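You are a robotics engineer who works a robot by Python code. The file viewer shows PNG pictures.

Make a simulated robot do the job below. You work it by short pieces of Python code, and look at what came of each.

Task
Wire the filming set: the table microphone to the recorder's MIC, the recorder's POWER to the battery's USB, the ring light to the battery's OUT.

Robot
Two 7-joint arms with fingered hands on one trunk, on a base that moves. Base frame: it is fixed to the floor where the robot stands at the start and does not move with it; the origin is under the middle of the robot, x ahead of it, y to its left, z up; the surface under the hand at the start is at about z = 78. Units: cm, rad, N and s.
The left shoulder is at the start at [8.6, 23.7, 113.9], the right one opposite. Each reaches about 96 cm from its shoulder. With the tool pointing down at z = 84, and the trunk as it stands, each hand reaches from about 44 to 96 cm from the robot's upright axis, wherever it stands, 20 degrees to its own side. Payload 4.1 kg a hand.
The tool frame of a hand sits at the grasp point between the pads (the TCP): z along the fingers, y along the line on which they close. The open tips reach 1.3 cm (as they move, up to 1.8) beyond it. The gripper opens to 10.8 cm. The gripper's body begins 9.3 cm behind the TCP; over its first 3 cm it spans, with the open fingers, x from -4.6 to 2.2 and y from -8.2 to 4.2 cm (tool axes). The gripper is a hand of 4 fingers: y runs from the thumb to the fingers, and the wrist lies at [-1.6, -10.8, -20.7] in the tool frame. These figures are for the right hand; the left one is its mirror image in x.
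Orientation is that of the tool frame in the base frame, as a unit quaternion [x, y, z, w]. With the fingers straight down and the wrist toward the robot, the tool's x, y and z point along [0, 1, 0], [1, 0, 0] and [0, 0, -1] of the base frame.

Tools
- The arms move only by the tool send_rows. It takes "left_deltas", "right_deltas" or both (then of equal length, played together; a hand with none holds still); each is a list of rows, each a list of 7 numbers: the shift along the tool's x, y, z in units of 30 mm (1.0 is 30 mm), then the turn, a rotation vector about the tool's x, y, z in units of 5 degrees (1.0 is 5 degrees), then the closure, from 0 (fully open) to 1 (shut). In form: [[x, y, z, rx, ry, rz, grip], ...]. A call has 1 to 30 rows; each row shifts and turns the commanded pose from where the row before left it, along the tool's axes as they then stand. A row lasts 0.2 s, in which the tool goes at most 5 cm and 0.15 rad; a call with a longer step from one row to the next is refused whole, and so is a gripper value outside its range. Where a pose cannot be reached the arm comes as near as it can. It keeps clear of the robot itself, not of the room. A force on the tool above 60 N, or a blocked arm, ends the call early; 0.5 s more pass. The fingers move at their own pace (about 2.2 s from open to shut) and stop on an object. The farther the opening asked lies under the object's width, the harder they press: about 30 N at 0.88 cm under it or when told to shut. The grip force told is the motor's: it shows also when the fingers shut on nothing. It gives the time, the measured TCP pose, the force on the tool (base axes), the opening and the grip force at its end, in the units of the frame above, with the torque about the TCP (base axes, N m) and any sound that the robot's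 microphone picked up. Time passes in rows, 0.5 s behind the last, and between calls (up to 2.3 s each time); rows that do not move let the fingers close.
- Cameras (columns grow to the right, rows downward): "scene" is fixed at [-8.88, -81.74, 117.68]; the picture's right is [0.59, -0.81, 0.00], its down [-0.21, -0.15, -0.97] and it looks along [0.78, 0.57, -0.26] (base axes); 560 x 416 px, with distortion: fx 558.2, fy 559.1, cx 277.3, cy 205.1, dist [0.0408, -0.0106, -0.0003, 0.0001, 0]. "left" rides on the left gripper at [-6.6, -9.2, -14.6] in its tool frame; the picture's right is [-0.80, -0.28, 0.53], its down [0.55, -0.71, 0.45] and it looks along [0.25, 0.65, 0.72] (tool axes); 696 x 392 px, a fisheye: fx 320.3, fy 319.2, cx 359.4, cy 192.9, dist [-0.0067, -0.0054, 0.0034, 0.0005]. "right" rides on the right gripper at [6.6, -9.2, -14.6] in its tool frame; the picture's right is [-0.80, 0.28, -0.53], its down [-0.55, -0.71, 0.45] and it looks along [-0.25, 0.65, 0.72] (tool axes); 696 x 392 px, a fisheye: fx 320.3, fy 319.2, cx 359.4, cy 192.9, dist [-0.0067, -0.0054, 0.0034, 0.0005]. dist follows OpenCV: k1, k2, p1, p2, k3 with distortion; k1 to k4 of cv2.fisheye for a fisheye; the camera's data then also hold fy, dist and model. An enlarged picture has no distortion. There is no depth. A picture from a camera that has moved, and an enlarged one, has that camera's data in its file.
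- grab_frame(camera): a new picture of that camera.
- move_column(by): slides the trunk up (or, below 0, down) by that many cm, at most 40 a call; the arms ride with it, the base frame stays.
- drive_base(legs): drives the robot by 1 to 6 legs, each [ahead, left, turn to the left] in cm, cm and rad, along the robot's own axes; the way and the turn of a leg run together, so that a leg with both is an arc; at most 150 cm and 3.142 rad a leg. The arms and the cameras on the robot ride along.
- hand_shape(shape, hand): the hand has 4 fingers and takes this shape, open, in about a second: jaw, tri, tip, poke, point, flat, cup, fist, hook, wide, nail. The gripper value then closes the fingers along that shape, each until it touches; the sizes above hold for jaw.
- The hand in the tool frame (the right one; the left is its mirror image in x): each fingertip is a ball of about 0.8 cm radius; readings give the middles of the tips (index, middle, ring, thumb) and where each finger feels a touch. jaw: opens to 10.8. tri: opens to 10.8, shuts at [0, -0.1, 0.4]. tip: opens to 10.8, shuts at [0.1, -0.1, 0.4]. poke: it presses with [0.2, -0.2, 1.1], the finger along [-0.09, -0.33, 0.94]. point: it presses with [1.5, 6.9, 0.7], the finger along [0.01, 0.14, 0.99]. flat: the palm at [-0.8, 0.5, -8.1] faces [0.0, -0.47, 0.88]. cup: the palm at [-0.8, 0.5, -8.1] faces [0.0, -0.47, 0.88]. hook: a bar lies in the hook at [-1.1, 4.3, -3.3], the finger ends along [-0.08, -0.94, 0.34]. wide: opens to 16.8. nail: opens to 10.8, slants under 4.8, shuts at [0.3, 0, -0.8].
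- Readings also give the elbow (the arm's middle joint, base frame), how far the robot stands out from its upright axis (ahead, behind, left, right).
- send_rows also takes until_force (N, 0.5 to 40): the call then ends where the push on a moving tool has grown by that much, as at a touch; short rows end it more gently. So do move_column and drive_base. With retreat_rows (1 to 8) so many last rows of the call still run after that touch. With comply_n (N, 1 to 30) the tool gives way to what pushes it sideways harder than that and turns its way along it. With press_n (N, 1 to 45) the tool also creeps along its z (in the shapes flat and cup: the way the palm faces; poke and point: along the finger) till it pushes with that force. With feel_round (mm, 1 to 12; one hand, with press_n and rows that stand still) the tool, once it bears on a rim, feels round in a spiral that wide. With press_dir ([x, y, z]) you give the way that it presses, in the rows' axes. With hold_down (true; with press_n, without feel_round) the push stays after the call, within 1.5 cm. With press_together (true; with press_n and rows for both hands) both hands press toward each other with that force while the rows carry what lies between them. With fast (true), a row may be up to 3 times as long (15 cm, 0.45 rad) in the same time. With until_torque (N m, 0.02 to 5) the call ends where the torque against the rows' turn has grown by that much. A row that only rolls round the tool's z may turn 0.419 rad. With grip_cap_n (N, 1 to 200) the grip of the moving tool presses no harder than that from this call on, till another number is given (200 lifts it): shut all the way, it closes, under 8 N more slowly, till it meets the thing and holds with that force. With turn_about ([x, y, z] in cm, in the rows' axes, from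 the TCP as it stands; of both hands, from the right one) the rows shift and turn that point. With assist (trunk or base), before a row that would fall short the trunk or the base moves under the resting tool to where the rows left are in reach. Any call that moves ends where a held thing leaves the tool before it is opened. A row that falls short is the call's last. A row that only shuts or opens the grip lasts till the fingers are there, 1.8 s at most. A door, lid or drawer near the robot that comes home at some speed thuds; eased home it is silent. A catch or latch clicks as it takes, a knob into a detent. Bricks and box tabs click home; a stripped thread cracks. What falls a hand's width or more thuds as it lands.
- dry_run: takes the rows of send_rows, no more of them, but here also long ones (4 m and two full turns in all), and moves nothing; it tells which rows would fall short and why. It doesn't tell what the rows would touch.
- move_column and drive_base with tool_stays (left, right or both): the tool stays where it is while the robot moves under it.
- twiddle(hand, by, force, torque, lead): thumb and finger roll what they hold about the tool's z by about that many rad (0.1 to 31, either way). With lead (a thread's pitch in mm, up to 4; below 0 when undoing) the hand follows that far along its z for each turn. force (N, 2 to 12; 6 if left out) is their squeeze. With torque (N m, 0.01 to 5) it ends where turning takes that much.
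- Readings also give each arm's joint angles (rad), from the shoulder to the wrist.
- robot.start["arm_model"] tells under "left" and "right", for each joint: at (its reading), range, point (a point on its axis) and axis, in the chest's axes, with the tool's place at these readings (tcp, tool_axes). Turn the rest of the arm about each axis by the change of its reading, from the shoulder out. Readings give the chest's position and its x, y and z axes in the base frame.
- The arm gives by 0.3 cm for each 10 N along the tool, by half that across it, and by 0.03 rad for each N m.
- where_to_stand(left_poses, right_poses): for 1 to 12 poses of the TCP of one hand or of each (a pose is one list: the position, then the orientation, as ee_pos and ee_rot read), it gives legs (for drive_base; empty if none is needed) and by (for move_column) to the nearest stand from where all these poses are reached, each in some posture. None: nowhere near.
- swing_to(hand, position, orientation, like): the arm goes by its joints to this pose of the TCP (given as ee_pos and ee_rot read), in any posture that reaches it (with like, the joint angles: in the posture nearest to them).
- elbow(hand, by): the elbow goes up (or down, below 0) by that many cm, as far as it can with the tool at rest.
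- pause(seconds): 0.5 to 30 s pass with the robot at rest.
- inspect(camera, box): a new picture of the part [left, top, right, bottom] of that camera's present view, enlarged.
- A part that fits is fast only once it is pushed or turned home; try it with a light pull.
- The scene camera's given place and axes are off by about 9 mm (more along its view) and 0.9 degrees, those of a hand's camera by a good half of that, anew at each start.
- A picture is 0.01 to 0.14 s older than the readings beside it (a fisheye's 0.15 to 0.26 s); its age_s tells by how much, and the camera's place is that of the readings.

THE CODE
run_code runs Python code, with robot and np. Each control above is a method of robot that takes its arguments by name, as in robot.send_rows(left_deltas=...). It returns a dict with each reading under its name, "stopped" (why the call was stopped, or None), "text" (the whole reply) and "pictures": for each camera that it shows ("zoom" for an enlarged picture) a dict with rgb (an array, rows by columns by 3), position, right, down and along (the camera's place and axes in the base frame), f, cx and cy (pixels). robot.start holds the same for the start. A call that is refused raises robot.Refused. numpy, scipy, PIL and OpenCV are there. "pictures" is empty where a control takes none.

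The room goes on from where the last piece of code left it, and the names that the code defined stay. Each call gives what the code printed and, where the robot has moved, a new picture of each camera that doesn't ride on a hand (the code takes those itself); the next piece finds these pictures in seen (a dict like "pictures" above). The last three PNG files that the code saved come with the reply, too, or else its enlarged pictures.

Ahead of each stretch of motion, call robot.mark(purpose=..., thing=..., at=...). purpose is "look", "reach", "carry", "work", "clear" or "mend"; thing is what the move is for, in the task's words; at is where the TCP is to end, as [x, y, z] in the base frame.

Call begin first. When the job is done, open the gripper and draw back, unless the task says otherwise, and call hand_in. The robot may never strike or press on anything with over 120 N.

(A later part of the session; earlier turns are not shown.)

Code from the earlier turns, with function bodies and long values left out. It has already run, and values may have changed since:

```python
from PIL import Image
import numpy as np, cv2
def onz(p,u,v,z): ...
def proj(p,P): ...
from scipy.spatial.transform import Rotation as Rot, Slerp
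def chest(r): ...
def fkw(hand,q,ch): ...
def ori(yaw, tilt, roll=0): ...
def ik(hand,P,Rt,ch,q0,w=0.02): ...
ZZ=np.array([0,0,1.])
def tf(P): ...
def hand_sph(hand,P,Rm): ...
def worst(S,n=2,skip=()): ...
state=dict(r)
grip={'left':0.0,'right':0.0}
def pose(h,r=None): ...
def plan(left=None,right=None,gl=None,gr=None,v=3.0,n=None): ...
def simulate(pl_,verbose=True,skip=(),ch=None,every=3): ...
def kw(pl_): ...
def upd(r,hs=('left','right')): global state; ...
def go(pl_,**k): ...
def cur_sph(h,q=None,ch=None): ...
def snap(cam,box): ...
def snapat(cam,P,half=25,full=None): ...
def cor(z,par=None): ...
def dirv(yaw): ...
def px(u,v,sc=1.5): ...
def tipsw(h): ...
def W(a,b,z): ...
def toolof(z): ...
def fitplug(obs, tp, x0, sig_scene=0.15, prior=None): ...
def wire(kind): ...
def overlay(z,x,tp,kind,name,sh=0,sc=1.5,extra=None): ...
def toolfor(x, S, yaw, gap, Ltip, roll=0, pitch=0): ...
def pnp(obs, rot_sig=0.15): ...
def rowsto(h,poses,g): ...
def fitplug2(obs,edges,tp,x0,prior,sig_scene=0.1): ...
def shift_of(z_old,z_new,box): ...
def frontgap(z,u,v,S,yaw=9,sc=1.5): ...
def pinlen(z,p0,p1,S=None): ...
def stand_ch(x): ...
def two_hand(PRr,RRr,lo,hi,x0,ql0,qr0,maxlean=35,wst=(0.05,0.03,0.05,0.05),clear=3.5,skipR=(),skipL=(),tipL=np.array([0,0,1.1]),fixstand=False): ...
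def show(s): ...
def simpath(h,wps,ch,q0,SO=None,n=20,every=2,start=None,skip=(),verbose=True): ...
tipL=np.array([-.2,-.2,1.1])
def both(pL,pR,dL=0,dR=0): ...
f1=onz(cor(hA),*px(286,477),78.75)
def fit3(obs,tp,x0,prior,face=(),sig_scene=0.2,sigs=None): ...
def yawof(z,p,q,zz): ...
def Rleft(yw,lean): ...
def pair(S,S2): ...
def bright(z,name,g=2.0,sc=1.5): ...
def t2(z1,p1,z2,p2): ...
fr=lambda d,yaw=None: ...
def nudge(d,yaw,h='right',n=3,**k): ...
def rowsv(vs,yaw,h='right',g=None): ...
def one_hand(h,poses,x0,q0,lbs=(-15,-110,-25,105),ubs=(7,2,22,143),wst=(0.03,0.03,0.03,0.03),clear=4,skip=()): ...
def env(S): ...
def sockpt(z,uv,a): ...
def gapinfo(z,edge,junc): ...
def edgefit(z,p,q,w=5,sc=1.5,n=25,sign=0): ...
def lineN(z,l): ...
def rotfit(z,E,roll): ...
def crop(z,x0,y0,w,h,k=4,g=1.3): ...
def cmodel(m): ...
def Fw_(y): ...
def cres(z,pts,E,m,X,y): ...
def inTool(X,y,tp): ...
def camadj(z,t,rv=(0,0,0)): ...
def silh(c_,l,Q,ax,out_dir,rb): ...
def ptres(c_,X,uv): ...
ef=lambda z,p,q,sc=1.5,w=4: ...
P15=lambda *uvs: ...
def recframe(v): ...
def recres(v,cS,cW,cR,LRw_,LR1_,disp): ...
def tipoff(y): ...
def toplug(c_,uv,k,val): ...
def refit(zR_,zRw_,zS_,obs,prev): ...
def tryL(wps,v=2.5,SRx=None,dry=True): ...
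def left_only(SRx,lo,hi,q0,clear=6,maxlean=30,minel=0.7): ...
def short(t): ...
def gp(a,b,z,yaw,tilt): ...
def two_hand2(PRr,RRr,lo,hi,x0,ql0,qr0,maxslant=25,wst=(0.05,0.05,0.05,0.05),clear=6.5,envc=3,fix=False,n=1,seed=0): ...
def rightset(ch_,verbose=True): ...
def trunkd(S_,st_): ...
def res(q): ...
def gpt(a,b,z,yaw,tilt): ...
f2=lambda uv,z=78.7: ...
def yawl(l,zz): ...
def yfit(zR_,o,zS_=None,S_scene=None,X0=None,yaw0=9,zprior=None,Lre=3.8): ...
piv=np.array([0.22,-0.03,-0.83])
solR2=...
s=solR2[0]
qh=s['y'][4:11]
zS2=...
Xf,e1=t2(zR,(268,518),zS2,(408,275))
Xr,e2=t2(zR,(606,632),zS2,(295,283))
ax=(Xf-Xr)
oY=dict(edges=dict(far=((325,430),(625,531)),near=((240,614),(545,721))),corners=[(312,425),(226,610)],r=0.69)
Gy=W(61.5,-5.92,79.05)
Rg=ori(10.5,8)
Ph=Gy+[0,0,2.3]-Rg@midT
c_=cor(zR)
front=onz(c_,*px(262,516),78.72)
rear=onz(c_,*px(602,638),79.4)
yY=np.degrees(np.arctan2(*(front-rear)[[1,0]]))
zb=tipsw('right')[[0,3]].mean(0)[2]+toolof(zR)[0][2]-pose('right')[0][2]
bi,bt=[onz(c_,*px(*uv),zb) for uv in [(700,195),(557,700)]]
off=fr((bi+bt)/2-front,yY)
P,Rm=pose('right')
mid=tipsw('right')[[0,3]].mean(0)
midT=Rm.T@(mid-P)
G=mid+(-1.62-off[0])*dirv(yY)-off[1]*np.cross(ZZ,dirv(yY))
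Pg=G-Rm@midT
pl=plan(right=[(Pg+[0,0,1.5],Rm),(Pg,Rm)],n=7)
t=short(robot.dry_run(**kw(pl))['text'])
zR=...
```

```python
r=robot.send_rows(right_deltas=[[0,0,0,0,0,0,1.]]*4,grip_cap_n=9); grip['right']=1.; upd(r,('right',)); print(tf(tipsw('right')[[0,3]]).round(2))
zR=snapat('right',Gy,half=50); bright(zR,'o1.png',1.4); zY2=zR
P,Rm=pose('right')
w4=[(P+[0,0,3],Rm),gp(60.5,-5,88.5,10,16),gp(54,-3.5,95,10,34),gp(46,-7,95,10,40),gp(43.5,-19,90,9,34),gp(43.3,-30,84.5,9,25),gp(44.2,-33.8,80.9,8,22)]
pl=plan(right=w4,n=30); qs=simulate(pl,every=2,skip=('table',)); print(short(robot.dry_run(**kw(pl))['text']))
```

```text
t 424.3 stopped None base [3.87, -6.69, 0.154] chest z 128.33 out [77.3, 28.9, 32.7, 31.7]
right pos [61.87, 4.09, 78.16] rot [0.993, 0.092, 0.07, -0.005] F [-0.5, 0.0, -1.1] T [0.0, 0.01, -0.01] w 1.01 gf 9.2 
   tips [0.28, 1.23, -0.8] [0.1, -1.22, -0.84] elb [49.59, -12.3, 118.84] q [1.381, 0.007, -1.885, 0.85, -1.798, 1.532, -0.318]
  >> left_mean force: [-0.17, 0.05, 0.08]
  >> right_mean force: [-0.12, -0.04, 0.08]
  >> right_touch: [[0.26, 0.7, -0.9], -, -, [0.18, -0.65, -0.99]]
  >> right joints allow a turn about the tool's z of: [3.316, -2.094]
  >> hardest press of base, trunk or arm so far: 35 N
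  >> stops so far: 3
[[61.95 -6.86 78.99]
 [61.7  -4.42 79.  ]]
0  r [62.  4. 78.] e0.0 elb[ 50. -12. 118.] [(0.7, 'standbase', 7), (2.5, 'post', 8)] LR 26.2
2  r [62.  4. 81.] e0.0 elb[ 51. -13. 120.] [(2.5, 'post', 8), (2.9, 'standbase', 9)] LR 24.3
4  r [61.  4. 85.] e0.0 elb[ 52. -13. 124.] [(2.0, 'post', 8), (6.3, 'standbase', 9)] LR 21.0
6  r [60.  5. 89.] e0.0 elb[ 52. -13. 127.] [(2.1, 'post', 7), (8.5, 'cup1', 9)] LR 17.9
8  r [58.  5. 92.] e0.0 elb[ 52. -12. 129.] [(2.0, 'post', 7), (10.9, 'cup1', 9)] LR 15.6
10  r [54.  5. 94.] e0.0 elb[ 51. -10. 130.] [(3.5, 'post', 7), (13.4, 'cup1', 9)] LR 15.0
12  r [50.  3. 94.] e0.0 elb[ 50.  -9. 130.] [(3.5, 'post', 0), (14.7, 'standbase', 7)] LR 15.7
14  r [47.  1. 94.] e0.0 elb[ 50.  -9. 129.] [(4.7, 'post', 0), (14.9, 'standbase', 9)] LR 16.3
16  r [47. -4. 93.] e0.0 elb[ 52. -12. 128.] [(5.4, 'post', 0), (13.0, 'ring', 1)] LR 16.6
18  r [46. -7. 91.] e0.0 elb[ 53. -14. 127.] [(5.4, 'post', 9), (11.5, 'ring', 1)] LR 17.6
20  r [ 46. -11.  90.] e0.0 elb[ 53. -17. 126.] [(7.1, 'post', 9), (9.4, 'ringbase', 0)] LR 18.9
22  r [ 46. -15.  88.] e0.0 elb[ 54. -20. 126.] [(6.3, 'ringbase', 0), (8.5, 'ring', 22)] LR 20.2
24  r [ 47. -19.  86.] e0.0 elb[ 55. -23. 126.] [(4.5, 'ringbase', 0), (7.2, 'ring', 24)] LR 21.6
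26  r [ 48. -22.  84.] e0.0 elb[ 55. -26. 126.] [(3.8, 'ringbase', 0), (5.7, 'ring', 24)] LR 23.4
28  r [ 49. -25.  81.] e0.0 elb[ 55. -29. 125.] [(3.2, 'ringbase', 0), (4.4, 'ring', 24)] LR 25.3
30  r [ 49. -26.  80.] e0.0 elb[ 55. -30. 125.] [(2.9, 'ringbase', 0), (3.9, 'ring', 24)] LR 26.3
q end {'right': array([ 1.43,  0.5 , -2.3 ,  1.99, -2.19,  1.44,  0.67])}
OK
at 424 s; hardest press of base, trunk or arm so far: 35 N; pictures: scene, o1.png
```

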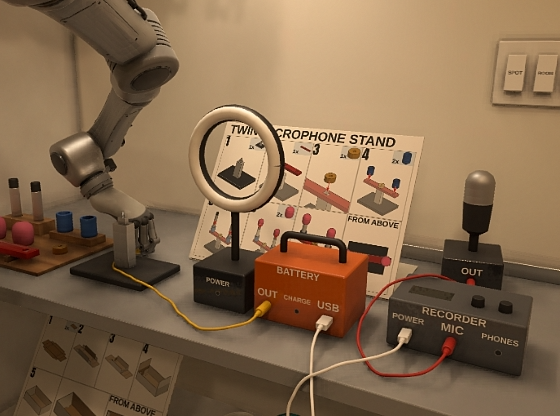

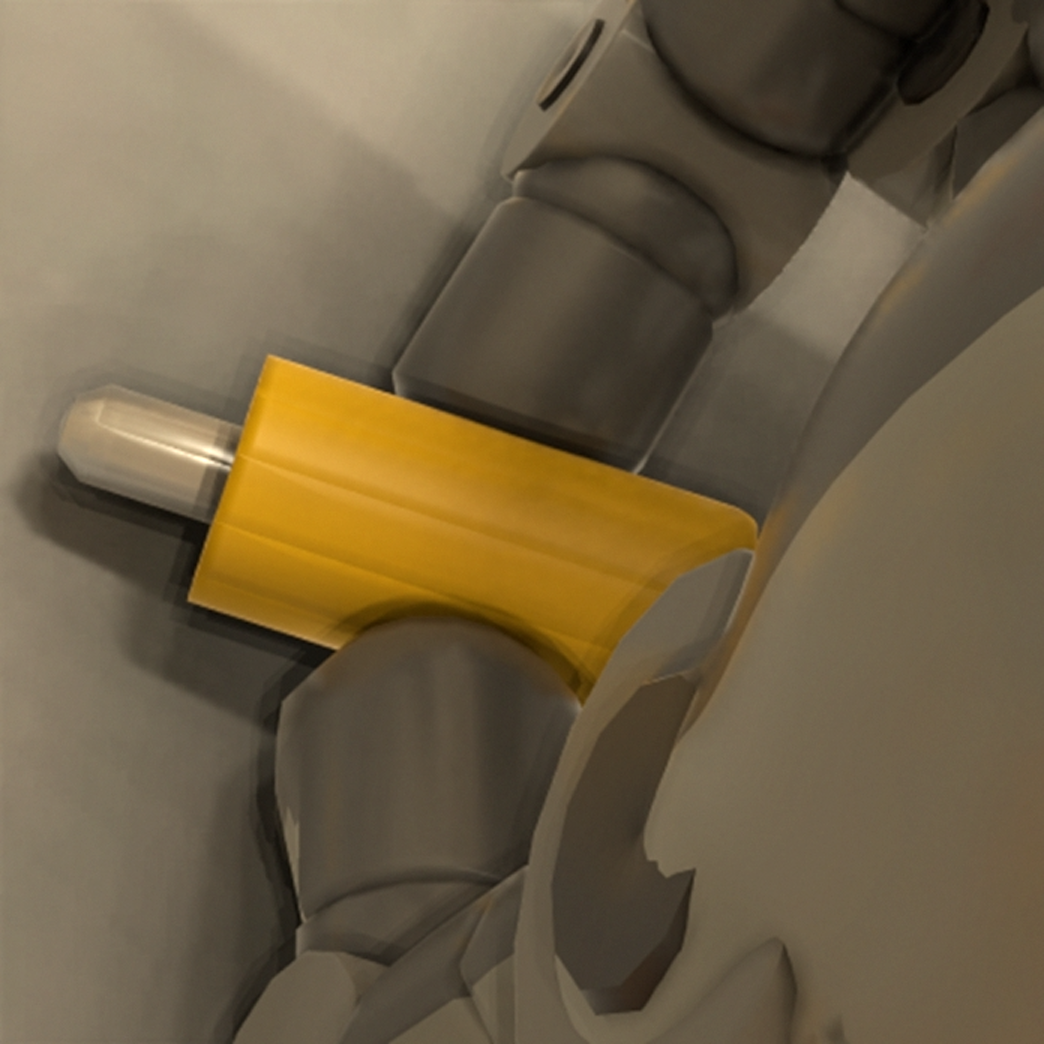

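```python
w4=[(P+[0,0,2.5],Rm),gp(60.3,-3.8,86,10,12),gp(54.5,-2.0,90.5,10,26),gp(46.5,-4,92,10,38),gp(43.5,-17,89.5,9,34),gp(43.2,-29.5,84.5,9,26),gp(44.2,-33.8,80.9,8,22)]
pl=plan(right=w4,n=30); qs=simulate(pl,every=2,skip=('table',)); t=short(robot.dry_run(**kw(pl))['text']); print(t)
mn=min(worst(hand_sph('right',pl['right']['P'][i],pl['right']['R'][i].as_matrix()),1,('table','standbase'))[0][0] for i in range(31)); print(mn)
if t=='OK' and mn>2.2:
    robot.mark(purpose='carry',thing="yellow lead's second plug to the ring light's POWER",at=[float(x) for x in w4[-1][0]])
    go(pl)
    zR=snapat('right',W(46.3,-33.8,80.8),half=50); bright(zR,'o1.png',1.6)
    zS=snapat('scene',W(44.5,-33.8,80.8),half=30); bright(zS,'o2.png',1.5)
```

```text
0  r [62.  4. 78.] e0.0 elb[ 50. -12. 118.] [(0.7, 'standbase', 7), (2.5, 'post', 8)] LR 26.2
2  r [62.  4. 81.] e0.0 elb[ 51. -13. 120.] [(2.5, 'post', 8), (2.8, 'standbase', 9)] LR 24.4
4  r [61.  5. 84.] e0.0 elb[ 51. -12. 123.] [(2.1, 'post', 8), (5.5, 'standbase', 9)] LR 21.8
6  r [58.  6. 87.] e0.0 elb[ 51. -12. 125.] [(2.2, 'post', 7), (6.5, 'cup1', 9)] LR 19.4
8  r [55.  7. 89.] e0.0 elb[ 51. -10. 127.] [(2.2, 'post', 4), (8.8, 'cup1', 9)] LR 18.0
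10  r [51.  6. 91.] e0.0 elb[ 50.  -9. 127.] [(2.5, 'post', 1), (11.4, 'standbase', 0)] LR 18.0
12  r [48.  4. 91.] e0.0 elb[ 49.  -8. 127.] [(3.6, 'post', 0), (11.9, 'standbase', 9)] LR 18.6
14  r [46.  0. 91.] e0.0 elb[ 50.  -9. 127.] [(3.6, 'post', 0), (11.7, 'standbase', 9)] LR 18.4
16  r [46. -4. 90.] e0.0 elb[ 51. -12. 126.] [(5.0, 'post', 0), (11.2, 'standbase', 0)] LR 18.5
18  r [46. -8. 89.] e0.0 elb[ 52. -14. 126.] [(5.7, 'post', 9), (10.4, 'ring', 22)] LR 18.9
20  r [ 46. -11.  88.] e0.0 elb[ 53. -17. 126.] [(7.5, 'post', 9), (8.7, 'ringbase', 0)] LR 19.6
22  r [ 46. -15.  87.] e0.0 elb[ 54. -20. 126.] [(5.9, 'ringbase', 0), (8.1, 'ring', 22)] LR 20.5
24  r [ 47. -19.  85.] e0.0 elb[ 55. -23. 126.] [(4.4, 'ringbase', 0), (7.0, 'ring', 23)] LR 21.8
26  r [ 48. -23.  84.] e0.0 elb[ 55. -26. 125.] [(3.8, 'ringbase', 0), (5.6, 'ring', 24)] LR 23.4
28  r [ 49. -25.  81.] e0.0 elb[ 55. -28. 125.] [(3.2, 'ringbase', 0), (4.4, 'ring', 24)] LR 25.2
30  r [ 49. -26.  80.] e0.0 elb[ 55. -29. 125.] [(2.9, 'ringbase', 0), (3.9, 'ring', 24)] LR 26.0
q end {'right': array([ 1.44,  0.49, -2.31,  1.99, -2.19,  1.43,  0.68])}
OK
2.0
at 424 s; hardest press of base, trunk or arm so far: 35 N; pictures: scene
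```

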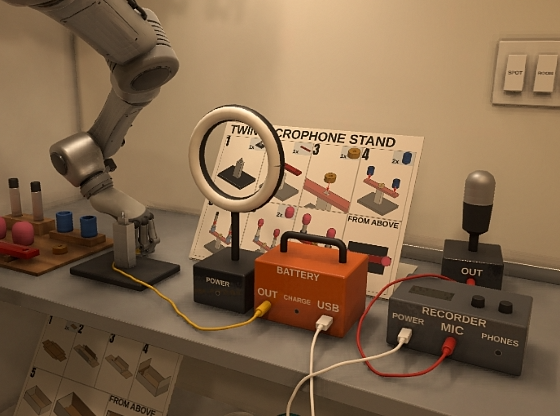

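```python
w4=[(P+[0,0,2.5],Rm),gp(60.3,-3.2,86,10,11),gp(54.5,-1.0,90.5,10,25),gp(46.3,-3.2,92,10,38),gp(43.5,-17,89.5,9,34),gp(43.2,-29.5,84.5,9,26),gp(44.2,-33.8,80.9,8,22)]
pl=plan(right=w4,n=30); t=short(robot.dry_run(**kw(pl))['text']); print(t)
cl=[worst(hand_sph('right',pl['right']['P'][i],pl['right']['R'][i].as_matrix()),1,('table','standbase'))[0] for i in range(31)]; print(min(cl))
if t=='OK' and min(cl)[0]>=2.2:
    robot.mark(purpose='carry',thing="yellow lead's second plug to the ring light's POWER",at=[float(x) for x in w4[-1][0]])
    go(pl)
    zR=snapat('right',W(46.3,-33.8,80.8),half=50); bright(zR,'o1.png',1.6)
    zS=snapat('scene',W(44.5,-33.8,80.8),half=30); bright(zS,'o2.png',1.5)
```

```text
OK
(2.4, 'post', 8)
t 430.9 stopped None base [3.87, -6.69, 0.154] chest z 128.32 out [77.3, 28.9, 32.5, 39.2]
right pos [49.03, -26.63, 79.98] rot [0.98, 0.069, 0.188, -0.014] F [0.2, 0.1, -0.6] T [-0.01, 0.0, -0.04] w 0.85 gf 8.7 
   tips [0.37, 1.25, -0.72] [0.16, -1.21, -0.92] elb [54.53, -30.99, 123.97] q [1.408, 0.525, -2.26, 2.011, -2.208, 1.485, 0.653]
  >> right_touch: [[0.3, 0.71, -0.7], -, -, [0.21, -0.62, -1.04]]
  >> right joints allow a turn about the tool's z of: [6.283, -1.047]
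  >> hardest press of base, trunk or arm so far: 35 N
  >> stops so far: 3
  err right [-0.09 -0.19 -0.08] [0.05 0.28 0.07]
at 431 s; hardest press of base, trunk or arm so far: 35 N; pictures: scene, o1.png, o2.png
```

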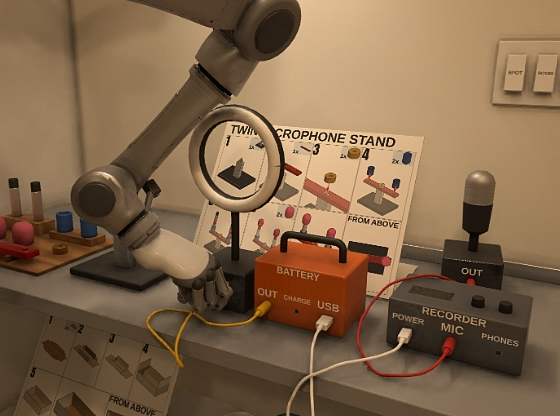

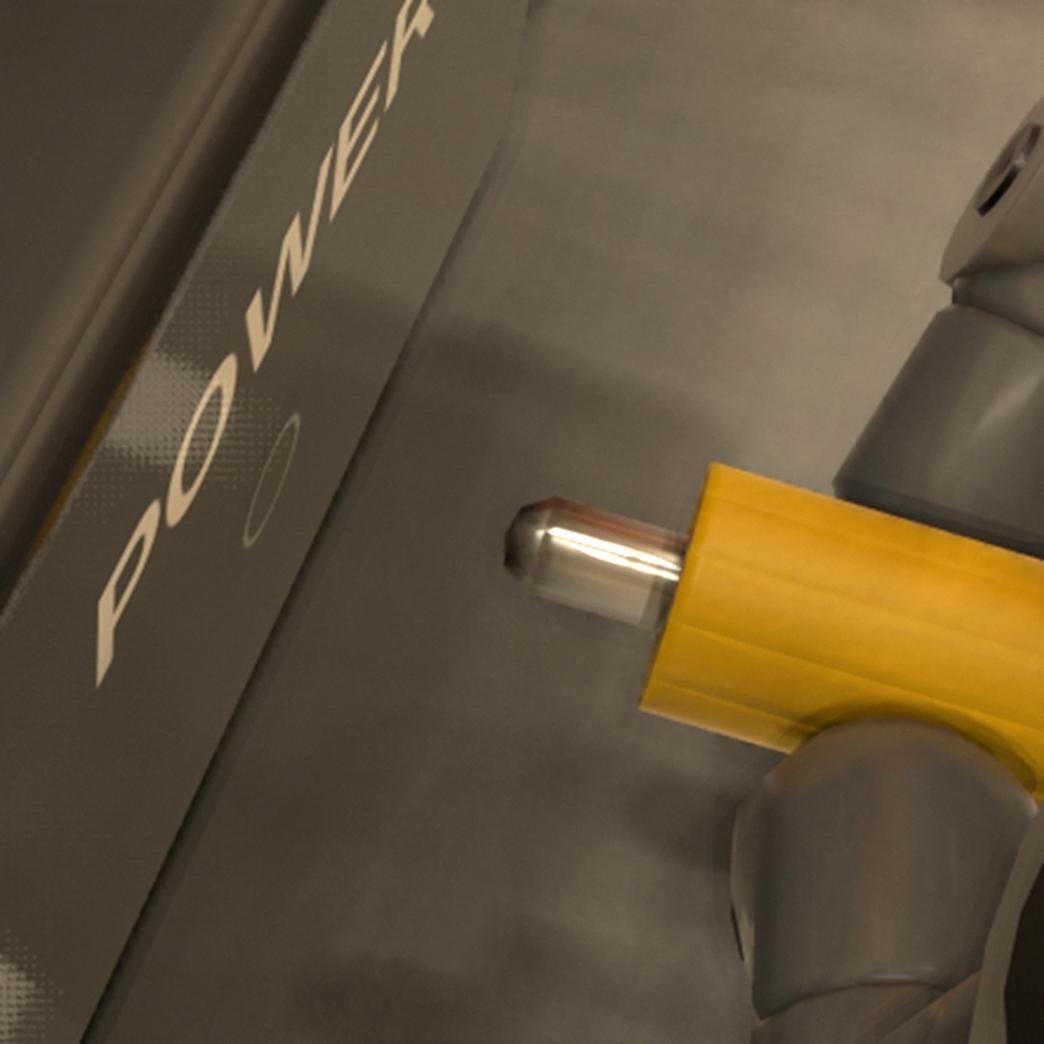

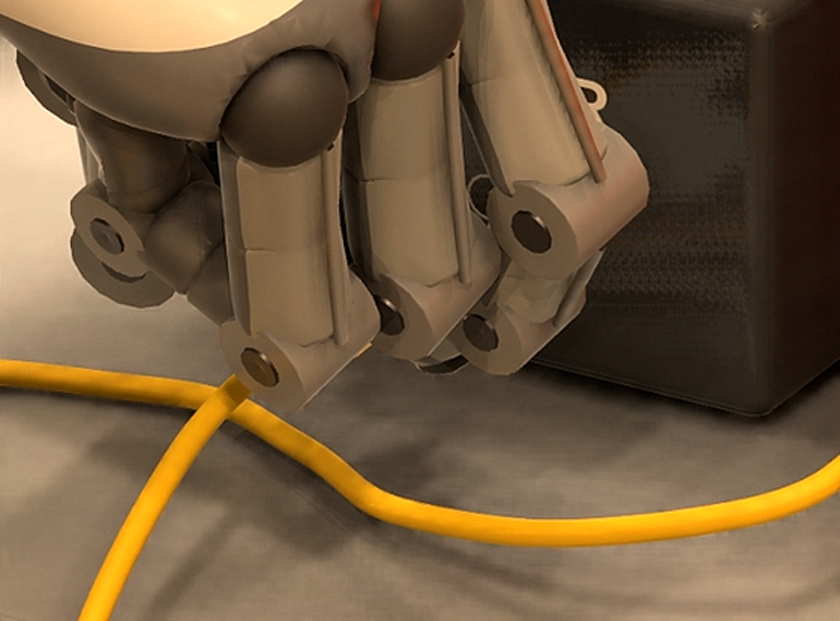

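```python
zb=tipsw('right')[[0,3]].mean(0)[2]; print('balls z',zb,'pic-tool dz',(toolof(zR)[0]-pose('right')[0]).round(2))
oY=dict(edges=dict(far=((725,465),(1035,557)),near=((650,712),(785,750))),corners=[(712,462),(638,708)],tip=(510,540),mid=(678,585),sock=(272,481),r=0.695)
u1=yfit(zR,oY,X0=W(45.7,-33.8,80.9),zprior=(zb+0.05,0.15))
c_=cor(zR); print('bottom edge',[tf(onz(c_,*px(*uv),78.2)).round(2) for uv in [(470,215),(85,1035)]],'sock',tf(onz(c_,*px(272,481),80.75)).round(2))
Image.fromarray(crop(zR,490,440,280,290,3,1.4)).save('o1.png')
# same fit for the plug as it lay in the pinch on the counter, to carry its depth over
oY2=dict(edges=dict(far=((280,358),(720,505)),near=((195,602),(335,648))),corners=[(269,354),(188,599)],tip=(62,430),r=0.695)
u2=yfit(zY2,oY2,X0=W(63.3,-5.6,78.72),zprior=(78.72,0.03)); tp=toolof(zY2); F=Fw_([u2[3],u2[4],0]); print('axis pt in tool then',(tp[1].T@(u2[:3]-1.55*F[:,0]-tp[0])).round(2))
tp=toolof(zR); F=Fw_([u1[3],u1[4],0]); print('now',(tp[1].T@(u1[:3]-1.55*F[:,0]-tp[0])).round(2))
```

```text
balls z 80.83981574915984 pic-tool dz [-0.05  0.03 -0.09]
front [ 45.67 -33.97  80.83] yaw,pitch [12.8  0.8] [1.  1.5] r 0.69 res [ 0.2 -0.3 -0.1 -0.2  0.1 -0.1  0.  -0.9  0.1 -0.4 -0.5  0. ]
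tip - socket [-1.32 -0.12  0.09] sd z 0.12
bottom edge [array([ 47.92, -37.7 ,  78.2 ]), array([ 47.96, -31.57,  78.2 ])] sock [ 47.92 -33.79  80.75]
front [63.25 -5.67 78.72] yaw,pitch [16.2 -8.9] [4.9 8. ] r 0.694 res [ 0.2 -0.1 -0.4  0.2 -0.1  0.2  0.5 -1.2 -0.  -0.1  0. ]
axis pt in tool then [ 0.22  0.14 -0.81]
now [ 0.26  0.14 -0.88]
at 431 s; hardest press of base, trunk or arm so far: 35 N; pictures: o1.png
```

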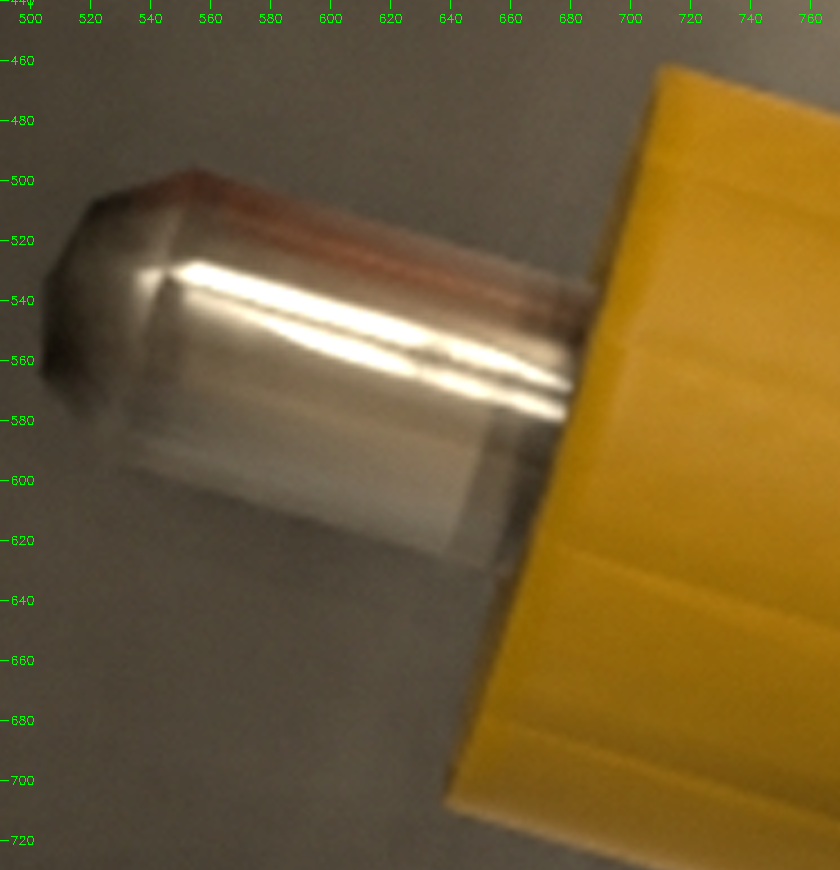

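```python
import inspect as _i
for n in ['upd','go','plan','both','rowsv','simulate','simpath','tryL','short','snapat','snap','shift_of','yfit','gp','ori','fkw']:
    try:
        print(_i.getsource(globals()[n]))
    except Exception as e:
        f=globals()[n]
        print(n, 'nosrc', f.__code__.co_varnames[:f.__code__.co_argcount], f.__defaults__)
print(state.keys() if isinstance(state,dict) else type(state))
print(state['text'] if isinstance(state,dict) and 'text' in state else '')
```

```text
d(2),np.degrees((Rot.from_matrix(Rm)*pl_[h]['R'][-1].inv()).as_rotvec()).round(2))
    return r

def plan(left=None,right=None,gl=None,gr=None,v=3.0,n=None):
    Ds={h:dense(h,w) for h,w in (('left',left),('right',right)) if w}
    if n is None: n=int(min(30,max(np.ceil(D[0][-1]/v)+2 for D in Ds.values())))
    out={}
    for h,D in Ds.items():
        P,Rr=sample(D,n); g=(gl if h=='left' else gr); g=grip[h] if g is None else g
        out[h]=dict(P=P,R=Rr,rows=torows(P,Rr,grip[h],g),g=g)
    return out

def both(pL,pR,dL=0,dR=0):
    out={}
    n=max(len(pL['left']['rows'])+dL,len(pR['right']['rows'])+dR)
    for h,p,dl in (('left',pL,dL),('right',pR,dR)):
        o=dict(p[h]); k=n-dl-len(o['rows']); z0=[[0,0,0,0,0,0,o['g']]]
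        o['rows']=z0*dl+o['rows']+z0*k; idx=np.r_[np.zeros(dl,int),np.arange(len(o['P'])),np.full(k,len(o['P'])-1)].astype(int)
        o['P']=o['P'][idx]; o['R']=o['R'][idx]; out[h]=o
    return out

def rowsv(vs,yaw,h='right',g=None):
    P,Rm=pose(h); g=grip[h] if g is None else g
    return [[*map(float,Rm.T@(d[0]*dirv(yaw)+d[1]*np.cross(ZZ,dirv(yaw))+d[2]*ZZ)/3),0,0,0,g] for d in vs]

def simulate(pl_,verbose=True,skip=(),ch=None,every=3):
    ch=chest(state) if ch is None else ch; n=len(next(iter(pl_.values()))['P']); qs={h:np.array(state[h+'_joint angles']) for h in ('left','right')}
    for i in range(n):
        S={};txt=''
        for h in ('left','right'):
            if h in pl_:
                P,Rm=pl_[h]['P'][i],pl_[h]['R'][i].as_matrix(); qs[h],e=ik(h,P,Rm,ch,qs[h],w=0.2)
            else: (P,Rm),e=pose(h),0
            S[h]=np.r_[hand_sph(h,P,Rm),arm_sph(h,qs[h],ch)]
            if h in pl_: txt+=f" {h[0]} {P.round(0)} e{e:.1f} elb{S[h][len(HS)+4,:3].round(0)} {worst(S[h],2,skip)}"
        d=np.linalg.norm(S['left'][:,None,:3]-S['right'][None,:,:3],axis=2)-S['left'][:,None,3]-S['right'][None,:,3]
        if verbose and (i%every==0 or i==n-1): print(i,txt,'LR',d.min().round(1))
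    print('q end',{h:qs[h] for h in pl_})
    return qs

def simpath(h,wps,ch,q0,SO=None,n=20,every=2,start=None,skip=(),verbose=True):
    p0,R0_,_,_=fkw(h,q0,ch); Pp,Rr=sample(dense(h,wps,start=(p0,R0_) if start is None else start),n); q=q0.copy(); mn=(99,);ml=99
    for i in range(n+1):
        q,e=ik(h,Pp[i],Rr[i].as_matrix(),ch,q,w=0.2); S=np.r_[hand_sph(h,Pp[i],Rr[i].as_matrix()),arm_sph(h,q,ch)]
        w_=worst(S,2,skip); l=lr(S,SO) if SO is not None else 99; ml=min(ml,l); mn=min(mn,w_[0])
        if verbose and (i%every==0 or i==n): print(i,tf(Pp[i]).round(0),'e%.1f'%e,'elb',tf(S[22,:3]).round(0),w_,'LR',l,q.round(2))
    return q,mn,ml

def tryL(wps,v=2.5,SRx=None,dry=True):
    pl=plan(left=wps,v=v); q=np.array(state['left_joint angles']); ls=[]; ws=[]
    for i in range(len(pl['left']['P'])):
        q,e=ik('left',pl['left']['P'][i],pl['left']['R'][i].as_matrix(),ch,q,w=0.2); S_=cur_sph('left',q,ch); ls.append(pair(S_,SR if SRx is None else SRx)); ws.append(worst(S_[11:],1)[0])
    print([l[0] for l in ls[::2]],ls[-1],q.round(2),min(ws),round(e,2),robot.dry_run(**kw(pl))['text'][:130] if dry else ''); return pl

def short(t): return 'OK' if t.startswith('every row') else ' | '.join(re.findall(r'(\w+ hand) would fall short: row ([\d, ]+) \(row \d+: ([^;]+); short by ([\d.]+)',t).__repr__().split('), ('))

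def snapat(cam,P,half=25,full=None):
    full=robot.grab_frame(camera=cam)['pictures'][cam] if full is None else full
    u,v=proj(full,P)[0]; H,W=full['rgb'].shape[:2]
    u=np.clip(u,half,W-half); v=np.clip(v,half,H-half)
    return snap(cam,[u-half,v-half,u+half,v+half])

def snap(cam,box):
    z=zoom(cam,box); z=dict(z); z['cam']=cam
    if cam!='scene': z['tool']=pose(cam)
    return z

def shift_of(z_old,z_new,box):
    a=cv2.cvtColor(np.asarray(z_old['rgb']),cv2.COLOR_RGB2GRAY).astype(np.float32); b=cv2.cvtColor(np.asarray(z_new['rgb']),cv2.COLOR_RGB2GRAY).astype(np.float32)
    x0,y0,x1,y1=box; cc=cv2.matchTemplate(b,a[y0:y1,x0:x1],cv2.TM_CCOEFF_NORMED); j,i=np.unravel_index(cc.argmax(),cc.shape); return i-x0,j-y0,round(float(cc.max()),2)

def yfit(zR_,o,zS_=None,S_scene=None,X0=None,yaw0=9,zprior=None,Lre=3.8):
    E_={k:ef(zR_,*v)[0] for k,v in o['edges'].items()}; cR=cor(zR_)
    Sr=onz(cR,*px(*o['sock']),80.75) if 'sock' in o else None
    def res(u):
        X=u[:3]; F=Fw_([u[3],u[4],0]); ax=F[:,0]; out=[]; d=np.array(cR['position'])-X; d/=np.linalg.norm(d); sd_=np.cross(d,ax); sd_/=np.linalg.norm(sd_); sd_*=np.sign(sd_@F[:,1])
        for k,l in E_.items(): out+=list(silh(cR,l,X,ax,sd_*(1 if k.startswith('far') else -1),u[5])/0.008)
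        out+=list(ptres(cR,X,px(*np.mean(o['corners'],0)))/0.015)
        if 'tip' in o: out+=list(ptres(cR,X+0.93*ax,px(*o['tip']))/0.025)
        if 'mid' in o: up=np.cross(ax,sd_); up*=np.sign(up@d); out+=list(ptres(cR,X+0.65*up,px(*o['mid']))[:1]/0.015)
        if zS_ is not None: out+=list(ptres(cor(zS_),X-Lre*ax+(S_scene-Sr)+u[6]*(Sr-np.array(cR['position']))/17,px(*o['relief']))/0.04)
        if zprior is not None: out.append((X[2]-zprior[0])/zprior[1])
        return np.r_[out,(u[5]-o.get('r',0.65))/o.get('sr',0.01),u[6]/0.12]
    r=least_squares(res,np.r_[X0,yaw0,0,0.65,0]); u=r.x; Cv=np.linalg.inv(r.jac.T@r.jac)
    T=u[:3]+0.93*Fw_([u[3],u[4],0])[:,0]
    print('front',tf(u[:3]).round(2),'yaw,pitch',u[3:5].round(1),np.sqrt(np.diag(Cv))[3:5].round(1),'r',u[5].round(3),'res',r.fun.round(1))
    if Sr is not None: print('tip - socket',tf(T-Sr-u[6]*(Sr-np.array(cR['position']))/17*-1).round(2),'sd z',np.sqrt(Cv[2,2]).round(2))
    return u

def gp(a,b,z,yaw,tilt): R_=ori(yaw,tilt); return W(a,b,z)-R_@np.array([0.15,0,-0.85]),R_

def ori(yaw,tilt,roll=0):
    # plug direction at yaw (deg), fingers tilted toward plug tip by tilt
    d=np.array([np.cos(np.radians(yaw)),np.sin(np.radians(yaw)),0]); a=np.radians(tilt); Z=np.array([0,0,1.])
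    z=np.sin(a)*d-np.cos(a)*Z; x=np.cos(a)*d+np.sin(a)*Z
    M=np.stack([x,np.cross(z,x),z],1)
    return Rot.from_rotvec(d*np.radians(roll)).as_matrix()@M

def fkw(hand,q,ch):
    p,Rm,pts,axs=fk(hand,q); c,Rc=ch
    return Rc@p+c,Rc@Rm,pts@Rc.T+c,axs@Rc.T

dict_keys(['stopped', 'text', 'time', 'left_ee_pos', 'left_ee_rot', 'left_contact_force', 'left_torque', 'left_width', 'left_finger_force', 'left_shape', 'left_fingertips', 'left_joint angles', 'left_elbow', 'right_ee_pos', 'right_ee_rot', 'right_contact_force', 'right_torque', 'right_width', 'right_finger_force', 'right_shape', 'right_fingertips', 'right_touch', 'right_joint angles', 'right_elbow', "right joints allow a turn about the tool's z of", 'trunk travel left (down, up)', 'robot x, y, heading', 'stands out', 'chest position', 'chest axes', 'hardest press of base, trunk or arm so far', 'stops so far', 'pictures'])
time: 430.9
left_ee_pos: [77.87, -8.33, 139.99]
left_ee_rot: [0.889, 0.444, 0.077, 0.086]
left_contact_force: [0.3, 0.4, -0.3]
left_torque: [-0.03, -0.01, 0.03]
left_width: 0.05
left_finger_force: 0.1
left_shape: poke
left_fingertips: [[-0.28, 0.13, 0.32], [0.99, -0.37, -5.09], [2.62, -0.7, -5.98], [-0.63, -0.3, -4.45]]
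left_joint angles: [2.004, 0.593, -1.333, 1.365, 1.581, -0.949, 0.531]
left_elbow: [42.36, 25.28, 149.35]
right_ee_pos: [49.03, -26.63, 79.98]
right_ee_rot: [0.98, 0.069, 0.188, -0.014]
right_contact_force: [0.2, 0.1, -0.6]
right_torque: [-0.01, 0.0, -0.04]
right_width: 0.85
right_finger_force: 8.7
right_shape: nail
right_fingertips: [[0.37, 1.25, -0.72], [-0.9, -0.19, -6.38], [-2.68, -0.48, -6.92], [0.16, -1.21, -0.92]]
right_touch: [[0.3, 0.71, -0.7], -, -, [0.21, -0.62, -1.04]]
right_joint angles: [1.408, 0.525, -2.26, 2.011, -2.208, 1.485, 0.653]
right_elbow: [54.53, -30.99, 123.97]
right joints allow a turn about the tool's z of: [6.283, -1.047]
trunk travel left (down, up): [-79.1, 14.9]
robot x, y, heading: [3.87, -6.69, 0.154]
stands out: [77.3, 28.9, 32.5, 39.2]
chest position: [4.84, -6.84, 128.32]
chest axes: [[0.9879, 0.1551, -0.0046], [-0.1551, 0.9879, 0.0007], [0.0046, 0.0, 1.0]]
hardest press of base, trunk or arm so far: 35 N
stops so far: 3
at 431 s; hardest press of base, trunk or arm so far: 35 N; pictures: none, as the robot has not moved
```

```python
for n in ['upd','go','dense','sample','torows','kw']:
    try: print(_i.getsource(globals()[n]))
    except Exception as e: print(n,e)
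s=solR2[0]; print(s.keys()); print({k:(np.round(v,2) if not isinstance(v,(dict,str)) else v) for k,v in s.items() if k not in ('ch',)})
print(qh, tipL)
f0=robot.grab_frame(camera='scene')['pictures']['scene']
from PIL import Image
Image.fromarray(np.asarray(f0['rgb'])).resize((1120,832),Image.LANCZOS).save('/tmp/sc.png')
f1=robot.grab_frame(camera='right')['pictures']['right']
Image.fromarray(np.asarray(f1['rgb'])).resize((1392,784),Image.LANCZOS).save('/tmp/rr.png')
zR=snapat('right',W(47.2,-33.8,80.75),half=42)
Image.fromarray(np.asarray(zR['rgb'])).save('/tmp/zr.png')
```

```text
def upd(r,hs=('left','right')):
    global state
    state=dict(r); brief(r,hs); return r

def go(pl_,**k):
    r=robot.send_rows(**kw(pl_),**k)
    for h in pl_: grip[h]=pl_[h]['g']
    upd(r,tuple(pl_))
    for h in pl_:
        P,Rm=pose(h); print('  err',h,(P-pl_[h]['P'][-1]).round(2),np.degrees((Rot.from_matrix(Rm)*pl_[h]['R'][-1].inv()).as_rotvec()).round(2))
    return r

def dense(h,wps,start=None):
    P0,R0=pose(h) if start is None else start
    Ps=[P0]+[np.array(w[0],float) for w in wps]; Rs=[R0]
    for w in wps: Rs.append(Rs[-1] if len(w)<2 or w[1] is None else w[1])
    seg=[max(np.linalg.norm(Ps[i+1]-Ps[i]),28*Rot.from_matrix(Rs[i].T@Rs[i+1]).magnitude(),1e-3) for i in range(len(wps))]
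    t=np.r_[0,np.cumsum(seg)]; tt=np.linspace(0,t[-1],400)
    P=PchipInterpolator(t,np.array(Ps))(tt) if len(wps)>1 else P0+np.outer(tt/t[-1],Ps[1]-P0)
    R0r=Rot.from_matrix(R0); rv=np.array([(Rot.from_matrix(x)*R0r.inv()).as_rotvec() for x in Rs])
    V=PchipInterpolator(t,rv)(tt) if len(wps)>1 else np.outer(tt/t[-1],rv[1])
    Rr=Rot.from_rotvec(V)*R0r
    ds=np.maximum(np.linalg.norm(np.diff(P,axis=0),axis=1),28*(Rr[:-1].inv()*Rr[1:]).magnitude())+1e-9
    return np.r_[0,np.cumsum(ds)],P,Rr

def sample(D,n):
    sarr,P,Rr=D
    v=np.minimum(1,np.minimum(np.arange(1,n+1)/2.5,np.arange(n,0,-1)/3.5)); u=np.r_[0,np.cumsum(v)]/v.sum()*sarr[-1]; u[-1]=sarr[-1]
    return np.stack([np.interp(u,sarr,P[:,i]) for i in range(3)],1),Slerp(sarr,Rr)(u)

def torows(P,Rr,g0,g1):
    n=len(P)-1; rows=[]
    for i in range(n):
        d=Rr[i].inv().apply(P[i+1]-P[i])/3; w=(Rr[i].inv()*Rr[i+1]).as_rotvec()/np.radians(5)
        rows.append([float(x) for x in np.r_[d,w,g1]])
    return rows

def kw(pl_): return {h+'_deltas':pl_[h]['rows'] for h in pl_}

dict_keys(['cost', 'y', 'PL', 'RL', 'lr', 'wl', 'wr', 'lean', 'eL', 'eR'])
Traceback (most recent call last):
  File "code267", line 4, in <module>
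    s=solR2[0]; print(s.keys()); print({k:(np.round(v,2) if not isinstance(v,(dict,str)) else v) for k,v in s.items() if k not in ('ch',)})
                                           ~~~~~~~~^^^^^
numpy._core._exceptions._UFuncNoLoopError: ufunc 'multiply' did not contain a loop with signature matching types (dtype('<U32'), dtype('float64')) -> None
at 431 s; hardest press of base, trunk or arm so far: 35 N; pictures: none, as the robot has not moved
```

```python
s=solR2[0]; print(s)
print(qh, tipL)
from PIL import Image
f0=robot.grab_frame(camera='scene')['pictures']['scene']
Image.fromarray(np.asarray(f0['rgb'])).resize((1120,832),Image.LANCZOS).save('/tmp/sc.png')
f1=robot.grab_frame(camera='right')['pictures']['right']
Image.fromarray(np.asarray(f1['rgb'])).resize((1392,784),Image.LANCZOS).save('/tmp/rr.png')
zR=snapat('right',W(47.2,-33.8,80.75),half=42)
Image.fromarray(np.asarray(zR['rgb'])).save('/tmp/zr.png')
```

```text
{'cost': np.float64(0.0048834642254397854), 'y': array([  3.  ,  -7.  ,   9.  , 128.3 ,   0.9 ,   0.11,  -0.97,   1.16,   1.77,  -0.85,  -0.77,   1.27,   0.67,  -2.06,   1.99,  -2.34,   1.62,   0.46]), 'PL': array([ 61.48, -20.26,  85.56]), 'RL': array([[ 0.94,  0.24, -0.24],
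       [ 0.11, -0.88, -0.46],
       [-0.32,  0.41, -0.85]]), 'lr': (6.5, 17, 16), 'wl': [(2.6, 'ringpole', 0), (2.8, 'ring', 2), (3.0, 'post', 16)], 'wr': [(4.5, 'ring', 6)], 'lean': np.float64(15.000152527604724), 'eL': array([ 42.07,  13.89, 105.82]), 'eR': array([ 46.69, -44.8 , 121.49])}
[ 0.9   0.11 -0.97  1.16  1.77 -0.85 -0.77] [-0.2 -0.2  1.1]
at 431 s; hardest press of base, trunk or arm so far: 35 N; pictures: sc.png, rr.png, zr.png
```

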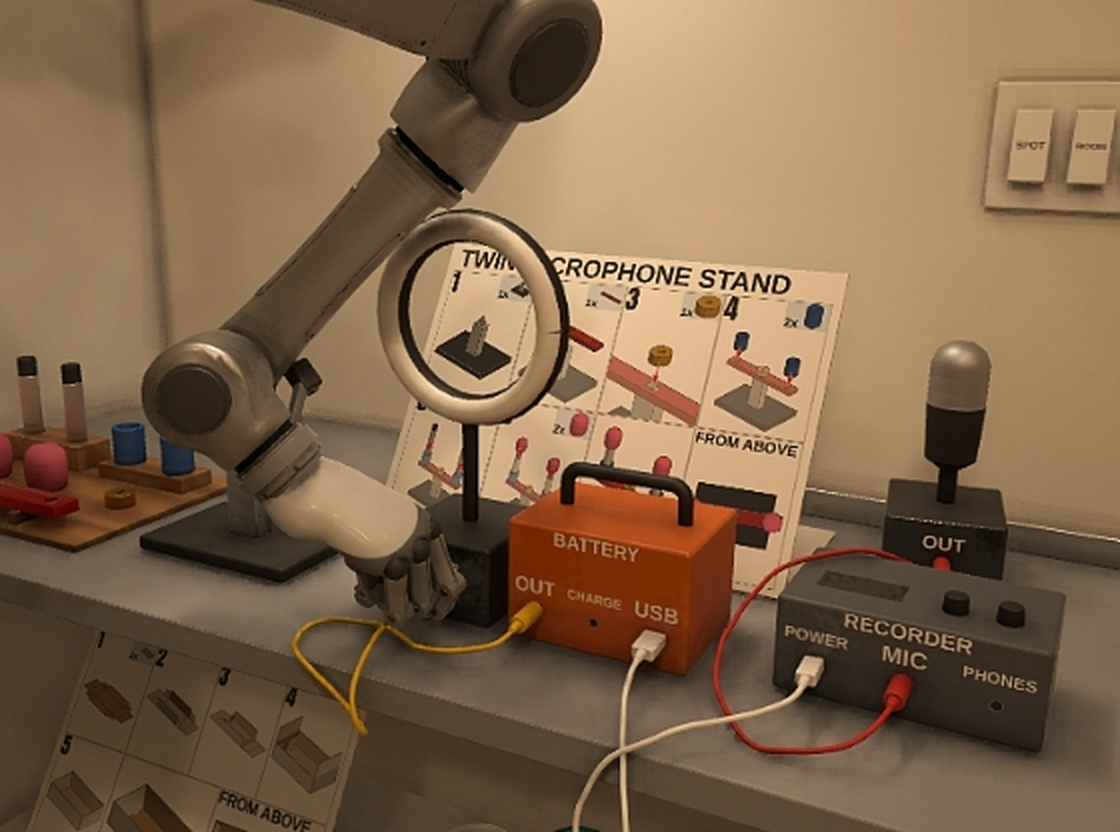

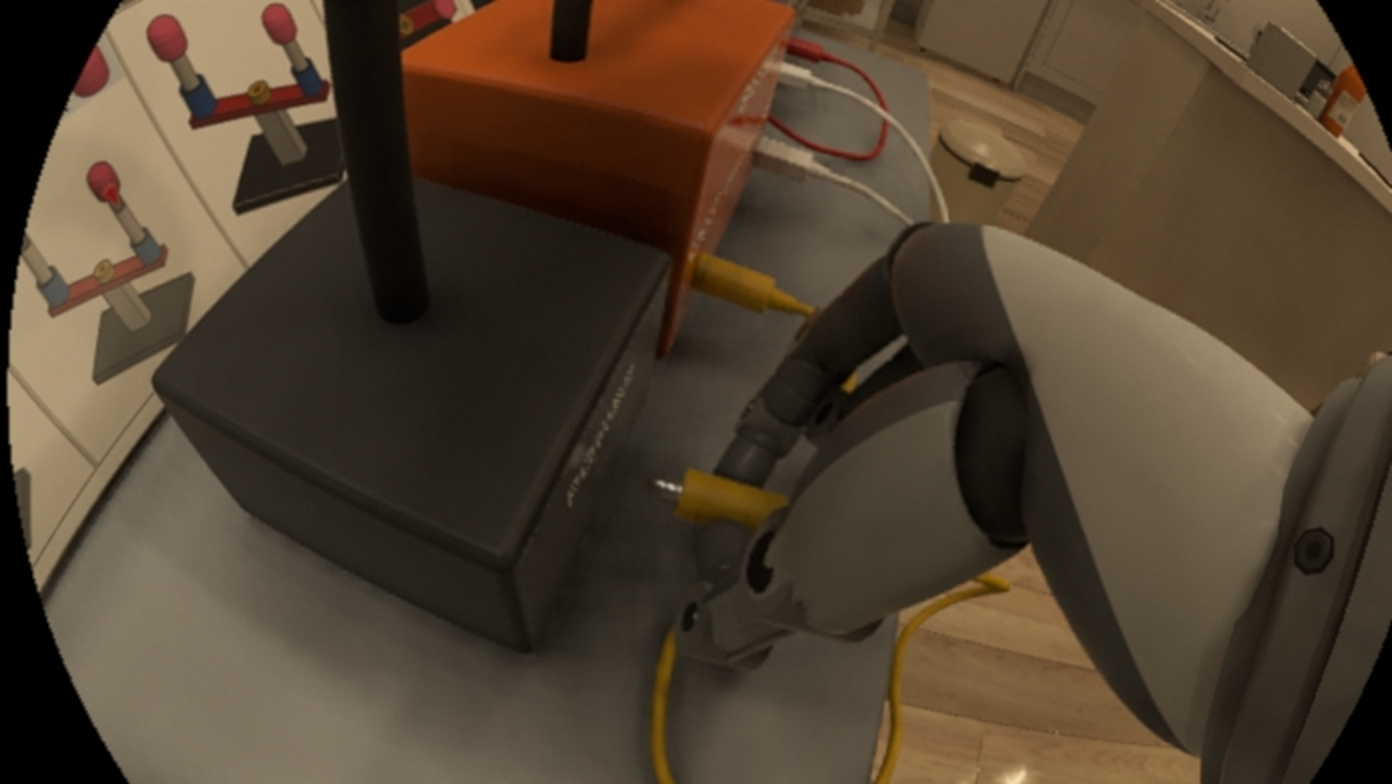

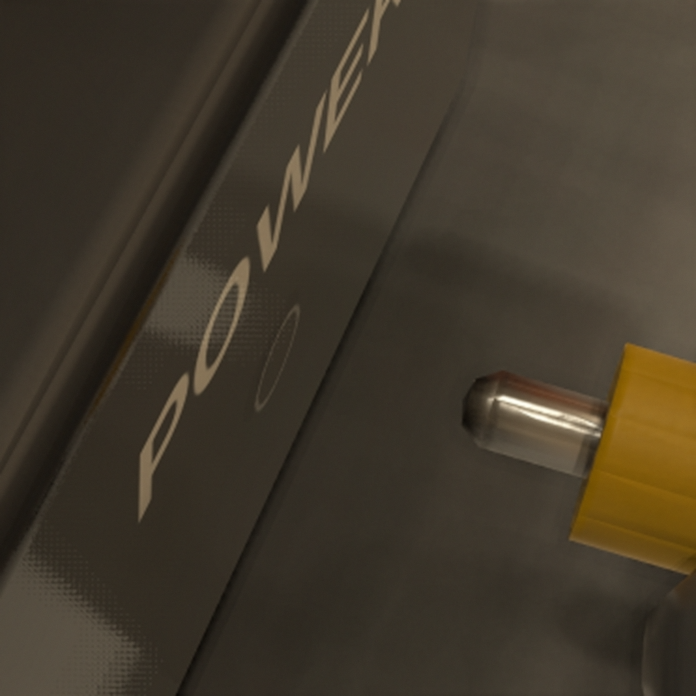

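```python
ch=chest(state); qL=np.array(state['left_joint angles']); qR=np.array(state['right_joint angles'])
SR=cur_sph('right',qR,ch)
# goal: finger tip on the ring base top
RLh=s['RL']; tipW=W(57.0,-29.9,84.6); PLh=tipW-RLh@np.array(tipL)
print(PLh, s['PL'])
qh2,e=ik('left',PLh+np.array([0,0,1.3]),RLh,ch,np.array(qh,float),w=0.2); print(qh2.round(2),e)
wps=[fkw('left',qL+(qh2-qL)*f,ch)[:2] for f in (0.15,0.3,0.45,0.6,0.75,0.88)]+[(PLh+np.array([0,0,1.3]),RLh)]
for w in wps: print(tf(w[0]).round(1))
plL=tryL(wps,v=2.6)
print(len(plL['left']['rows']))
simulate(plL,every=2)
```

```text
[ 61.47 -20.26  85.56] [ 61.48 -20.26  85.56]
[ 0.91  0.15 -0.98  1.23  1.75 -0.84 -0.72] 0.0006433110815554803
[ 75.6 -21.5 130.5]
[ 74.7 -22.7 120.9]
[ 72.6 -24.  112. ]
[ 69.4 -25.3 103.8]
[ 65.4 -26.8  96.6]
[ 61.4 -28.2  91.2]
[ 57.5 -29.6  86.9]
[27.4, 25.8, 23.3, 21.3, 19.6, 18.4, 17.8, 17.8, 17.6, 16.8, 13.8, 10.2, 8.1] (7.8, 16, 17) [ 1.    0.2  -1.13  1.22  1.95 -0.73 -0.77] (3.7, 'ring', 1) 0.0 every row is in reach
left fingertips at the last pose, as now bent (base frame): [[61.3, -20.2, 86.7], [63.5, -17.1, 90.7], [65.3
25
0  l [ 78.  -8. 140.] e0.0 elb[ 43.  25. 149.] [(12.3, 'wall', 7), (13.7, 'lamp', 15)] LR 27.4
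2  l [ 78.  -9. 137.] e0.0 elb[ 44.  25. 148.] [(12.1, 'wall', 7), (15.7, 'lamp', 15)] LR 25.8
4  l [ 78.  -9. 132.] e0.0 elb[ 45.  25. 145.] [(12.0, 'wall', 7), (16.2, 'lwall', 22)] LR 23.3
6  l [ 78. -10. 127.] e0.0 elb[ 46.  25. 142.] [(11.9, 'wall', 8), (16.5, 'lwall', 22)] LR 21.3
8  l [ 77. -11. 122.] e0.0 elb[ 47.  25. 139.] [(12.2, 'wall', 8), (16.8, 'lwall', 22)] LR 19.6
10  l [ 77. -11. 117.] e0.0 elb[ 47.  25. 135.] [(12.8, 'wall', 8), (13.6, 'card', 0)] LR 18.4
12  l [ 75. -12. 112.] e0.0 elb[ 48.  25. 132.] [(9.8, 'card', 0), (13.8, 'wall', 8)] LR 17.8
14  l [ 74. -13. 107.] e0.0 elb[ 48.  24. 128.] [(6.3, 'card', 7), (14.0, 'wall', 15)] LR 17.8
16  l [ 72. -15. 102.] e0.0 elb[ 47.  24. 124.] [(5.3, 'card', 7), (12.1, 'ring', 9)] LR 17.6
18  l [ 70. -16.  98.] e0.0 elb[ 46.  24. 121.] [(5.2, 'card', 7), (9.8, 'ring', 9)] LR 16.8
20  l [ 67. -17.  94.] e0.0 elb[ 45.  23. 117.] [(5.6, 'card', 7), (7.5, 'ring', 0)] LR 13.7
22  l [ 64. -19.  90.] e0.0 elb[ 44.  23. 112.] [(4.6, 'ring', 0), (5.2, 'card', 15)] LR 10.1
24  l [ 62. -20.  87.] e0.0 elb[ 42.  22. 110.] [(2.3, 'ringbase', 9), (2.8, 'ring', 1)] LR 7.9
25  l [ 61. -20.  87.] e0.0 elb[ 42.  22. 109.] [(1.7, 'ringbase', 9), (2.6, 'ring', 1)] LR 7.6
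q end {'left': array([ 1.  ,  0.2 , -1.13,  1.22,  1.95, -0.73, -0.77])}
at 431 s; hardest press of base, trunk or arm so far: 35 N; pictures: scene
```

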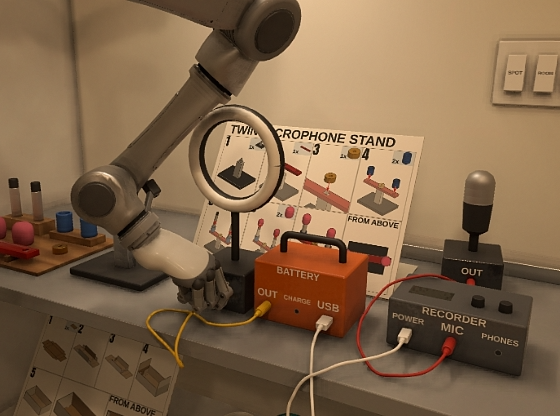

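```python
from PIL import ImageDraw
im=Image.fromarray(np.asarray(f1['rgb'])).resize((1392,784),Image.LANCZOS); d=ImageDraw.Draw(im)
for P_,c in ((tipW,'red'),(W(48,-28.3,84.6),'cyan'),(W(58.6,-28.3,84.6),'cyan'),(W(48,-38.5,84.6),'cyan'),(W(58.6,-38.5,84.6),'cyan')):
    u,v=proj(f1,P_)[0]*2; d.ellipse([u-5,v-5,u+5,v+5],outline=c,width=2)
im.save('/tmp/rr.png')
Pn,Rn=pose('right'); print(u1, piv)
Tn=u1[:3]+0.93*Fw_([u1[3],u1[4],0])[:,0]
def rturn(dyaw,adv,db=0,dz=0,about=None):
    about=Tn if about is None else about
    Q=Rot.from_rotvec([0,0,np.radians(dyaw)]).as_matrix()
    return about+Q@(Pn-about)+W(adv,db,dz)-W(0,0,0),Q@Rn
for adv in (0,0.9,2.4):
    P_,R_=rturn(-3.8,adv,0.12,-0.05); q_,e=ik('right',P_,R_,ch,qR,w=0.2); S_=cur_sph('right',q_,ch)
    print(adv,q_.round(2),round(e,2),worst(S_[11:],3),worst(S_[:11],2), pair(cur_sph('left',qh2,ch),S_))
```

```text
[ 50.43 -26.41  80.83  12.8    0.79   0.69   0.  ] [ 0.22 -0.03 -0.83]
0 [ 1.4   0.53 -2.23  1.97 -2.16  1.48  0.65] 0.0 [(3.6, 'ring', 13), (5.8, 'ringbase', 0), (8.2, 'table', 1)] [(2.3, 'table', 0), (3.0, 'ringbase', 9)] (6.9, 16, 17)
0.9 [ 1.4   0.53 -2.23  1.95 -2.15  1.47  0.63] 0.0 [(3.3, 'ring', 13), (5.1, 'ringbase', 0), (7.8, 'bat', 1)] [(2.1, 'ringbase', 9), (2.3, 'table', 0)] (6.3, 16, 17)
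2.4 [ 1.42  0.54 -2.23  1.92 -2.14  1.44  0.58] 0.0 [(2.2, 'ring', 5), (3.9, 'ringbase', 0), (6.8, 'bat', 1)] [(0.6, 'ringbase', 9), (2.3, 'table', 0)] (5.3, 16, 17)
at 431 s; hardest press of base, trunk or arm so far: 35 N; pictures: rr.png
```

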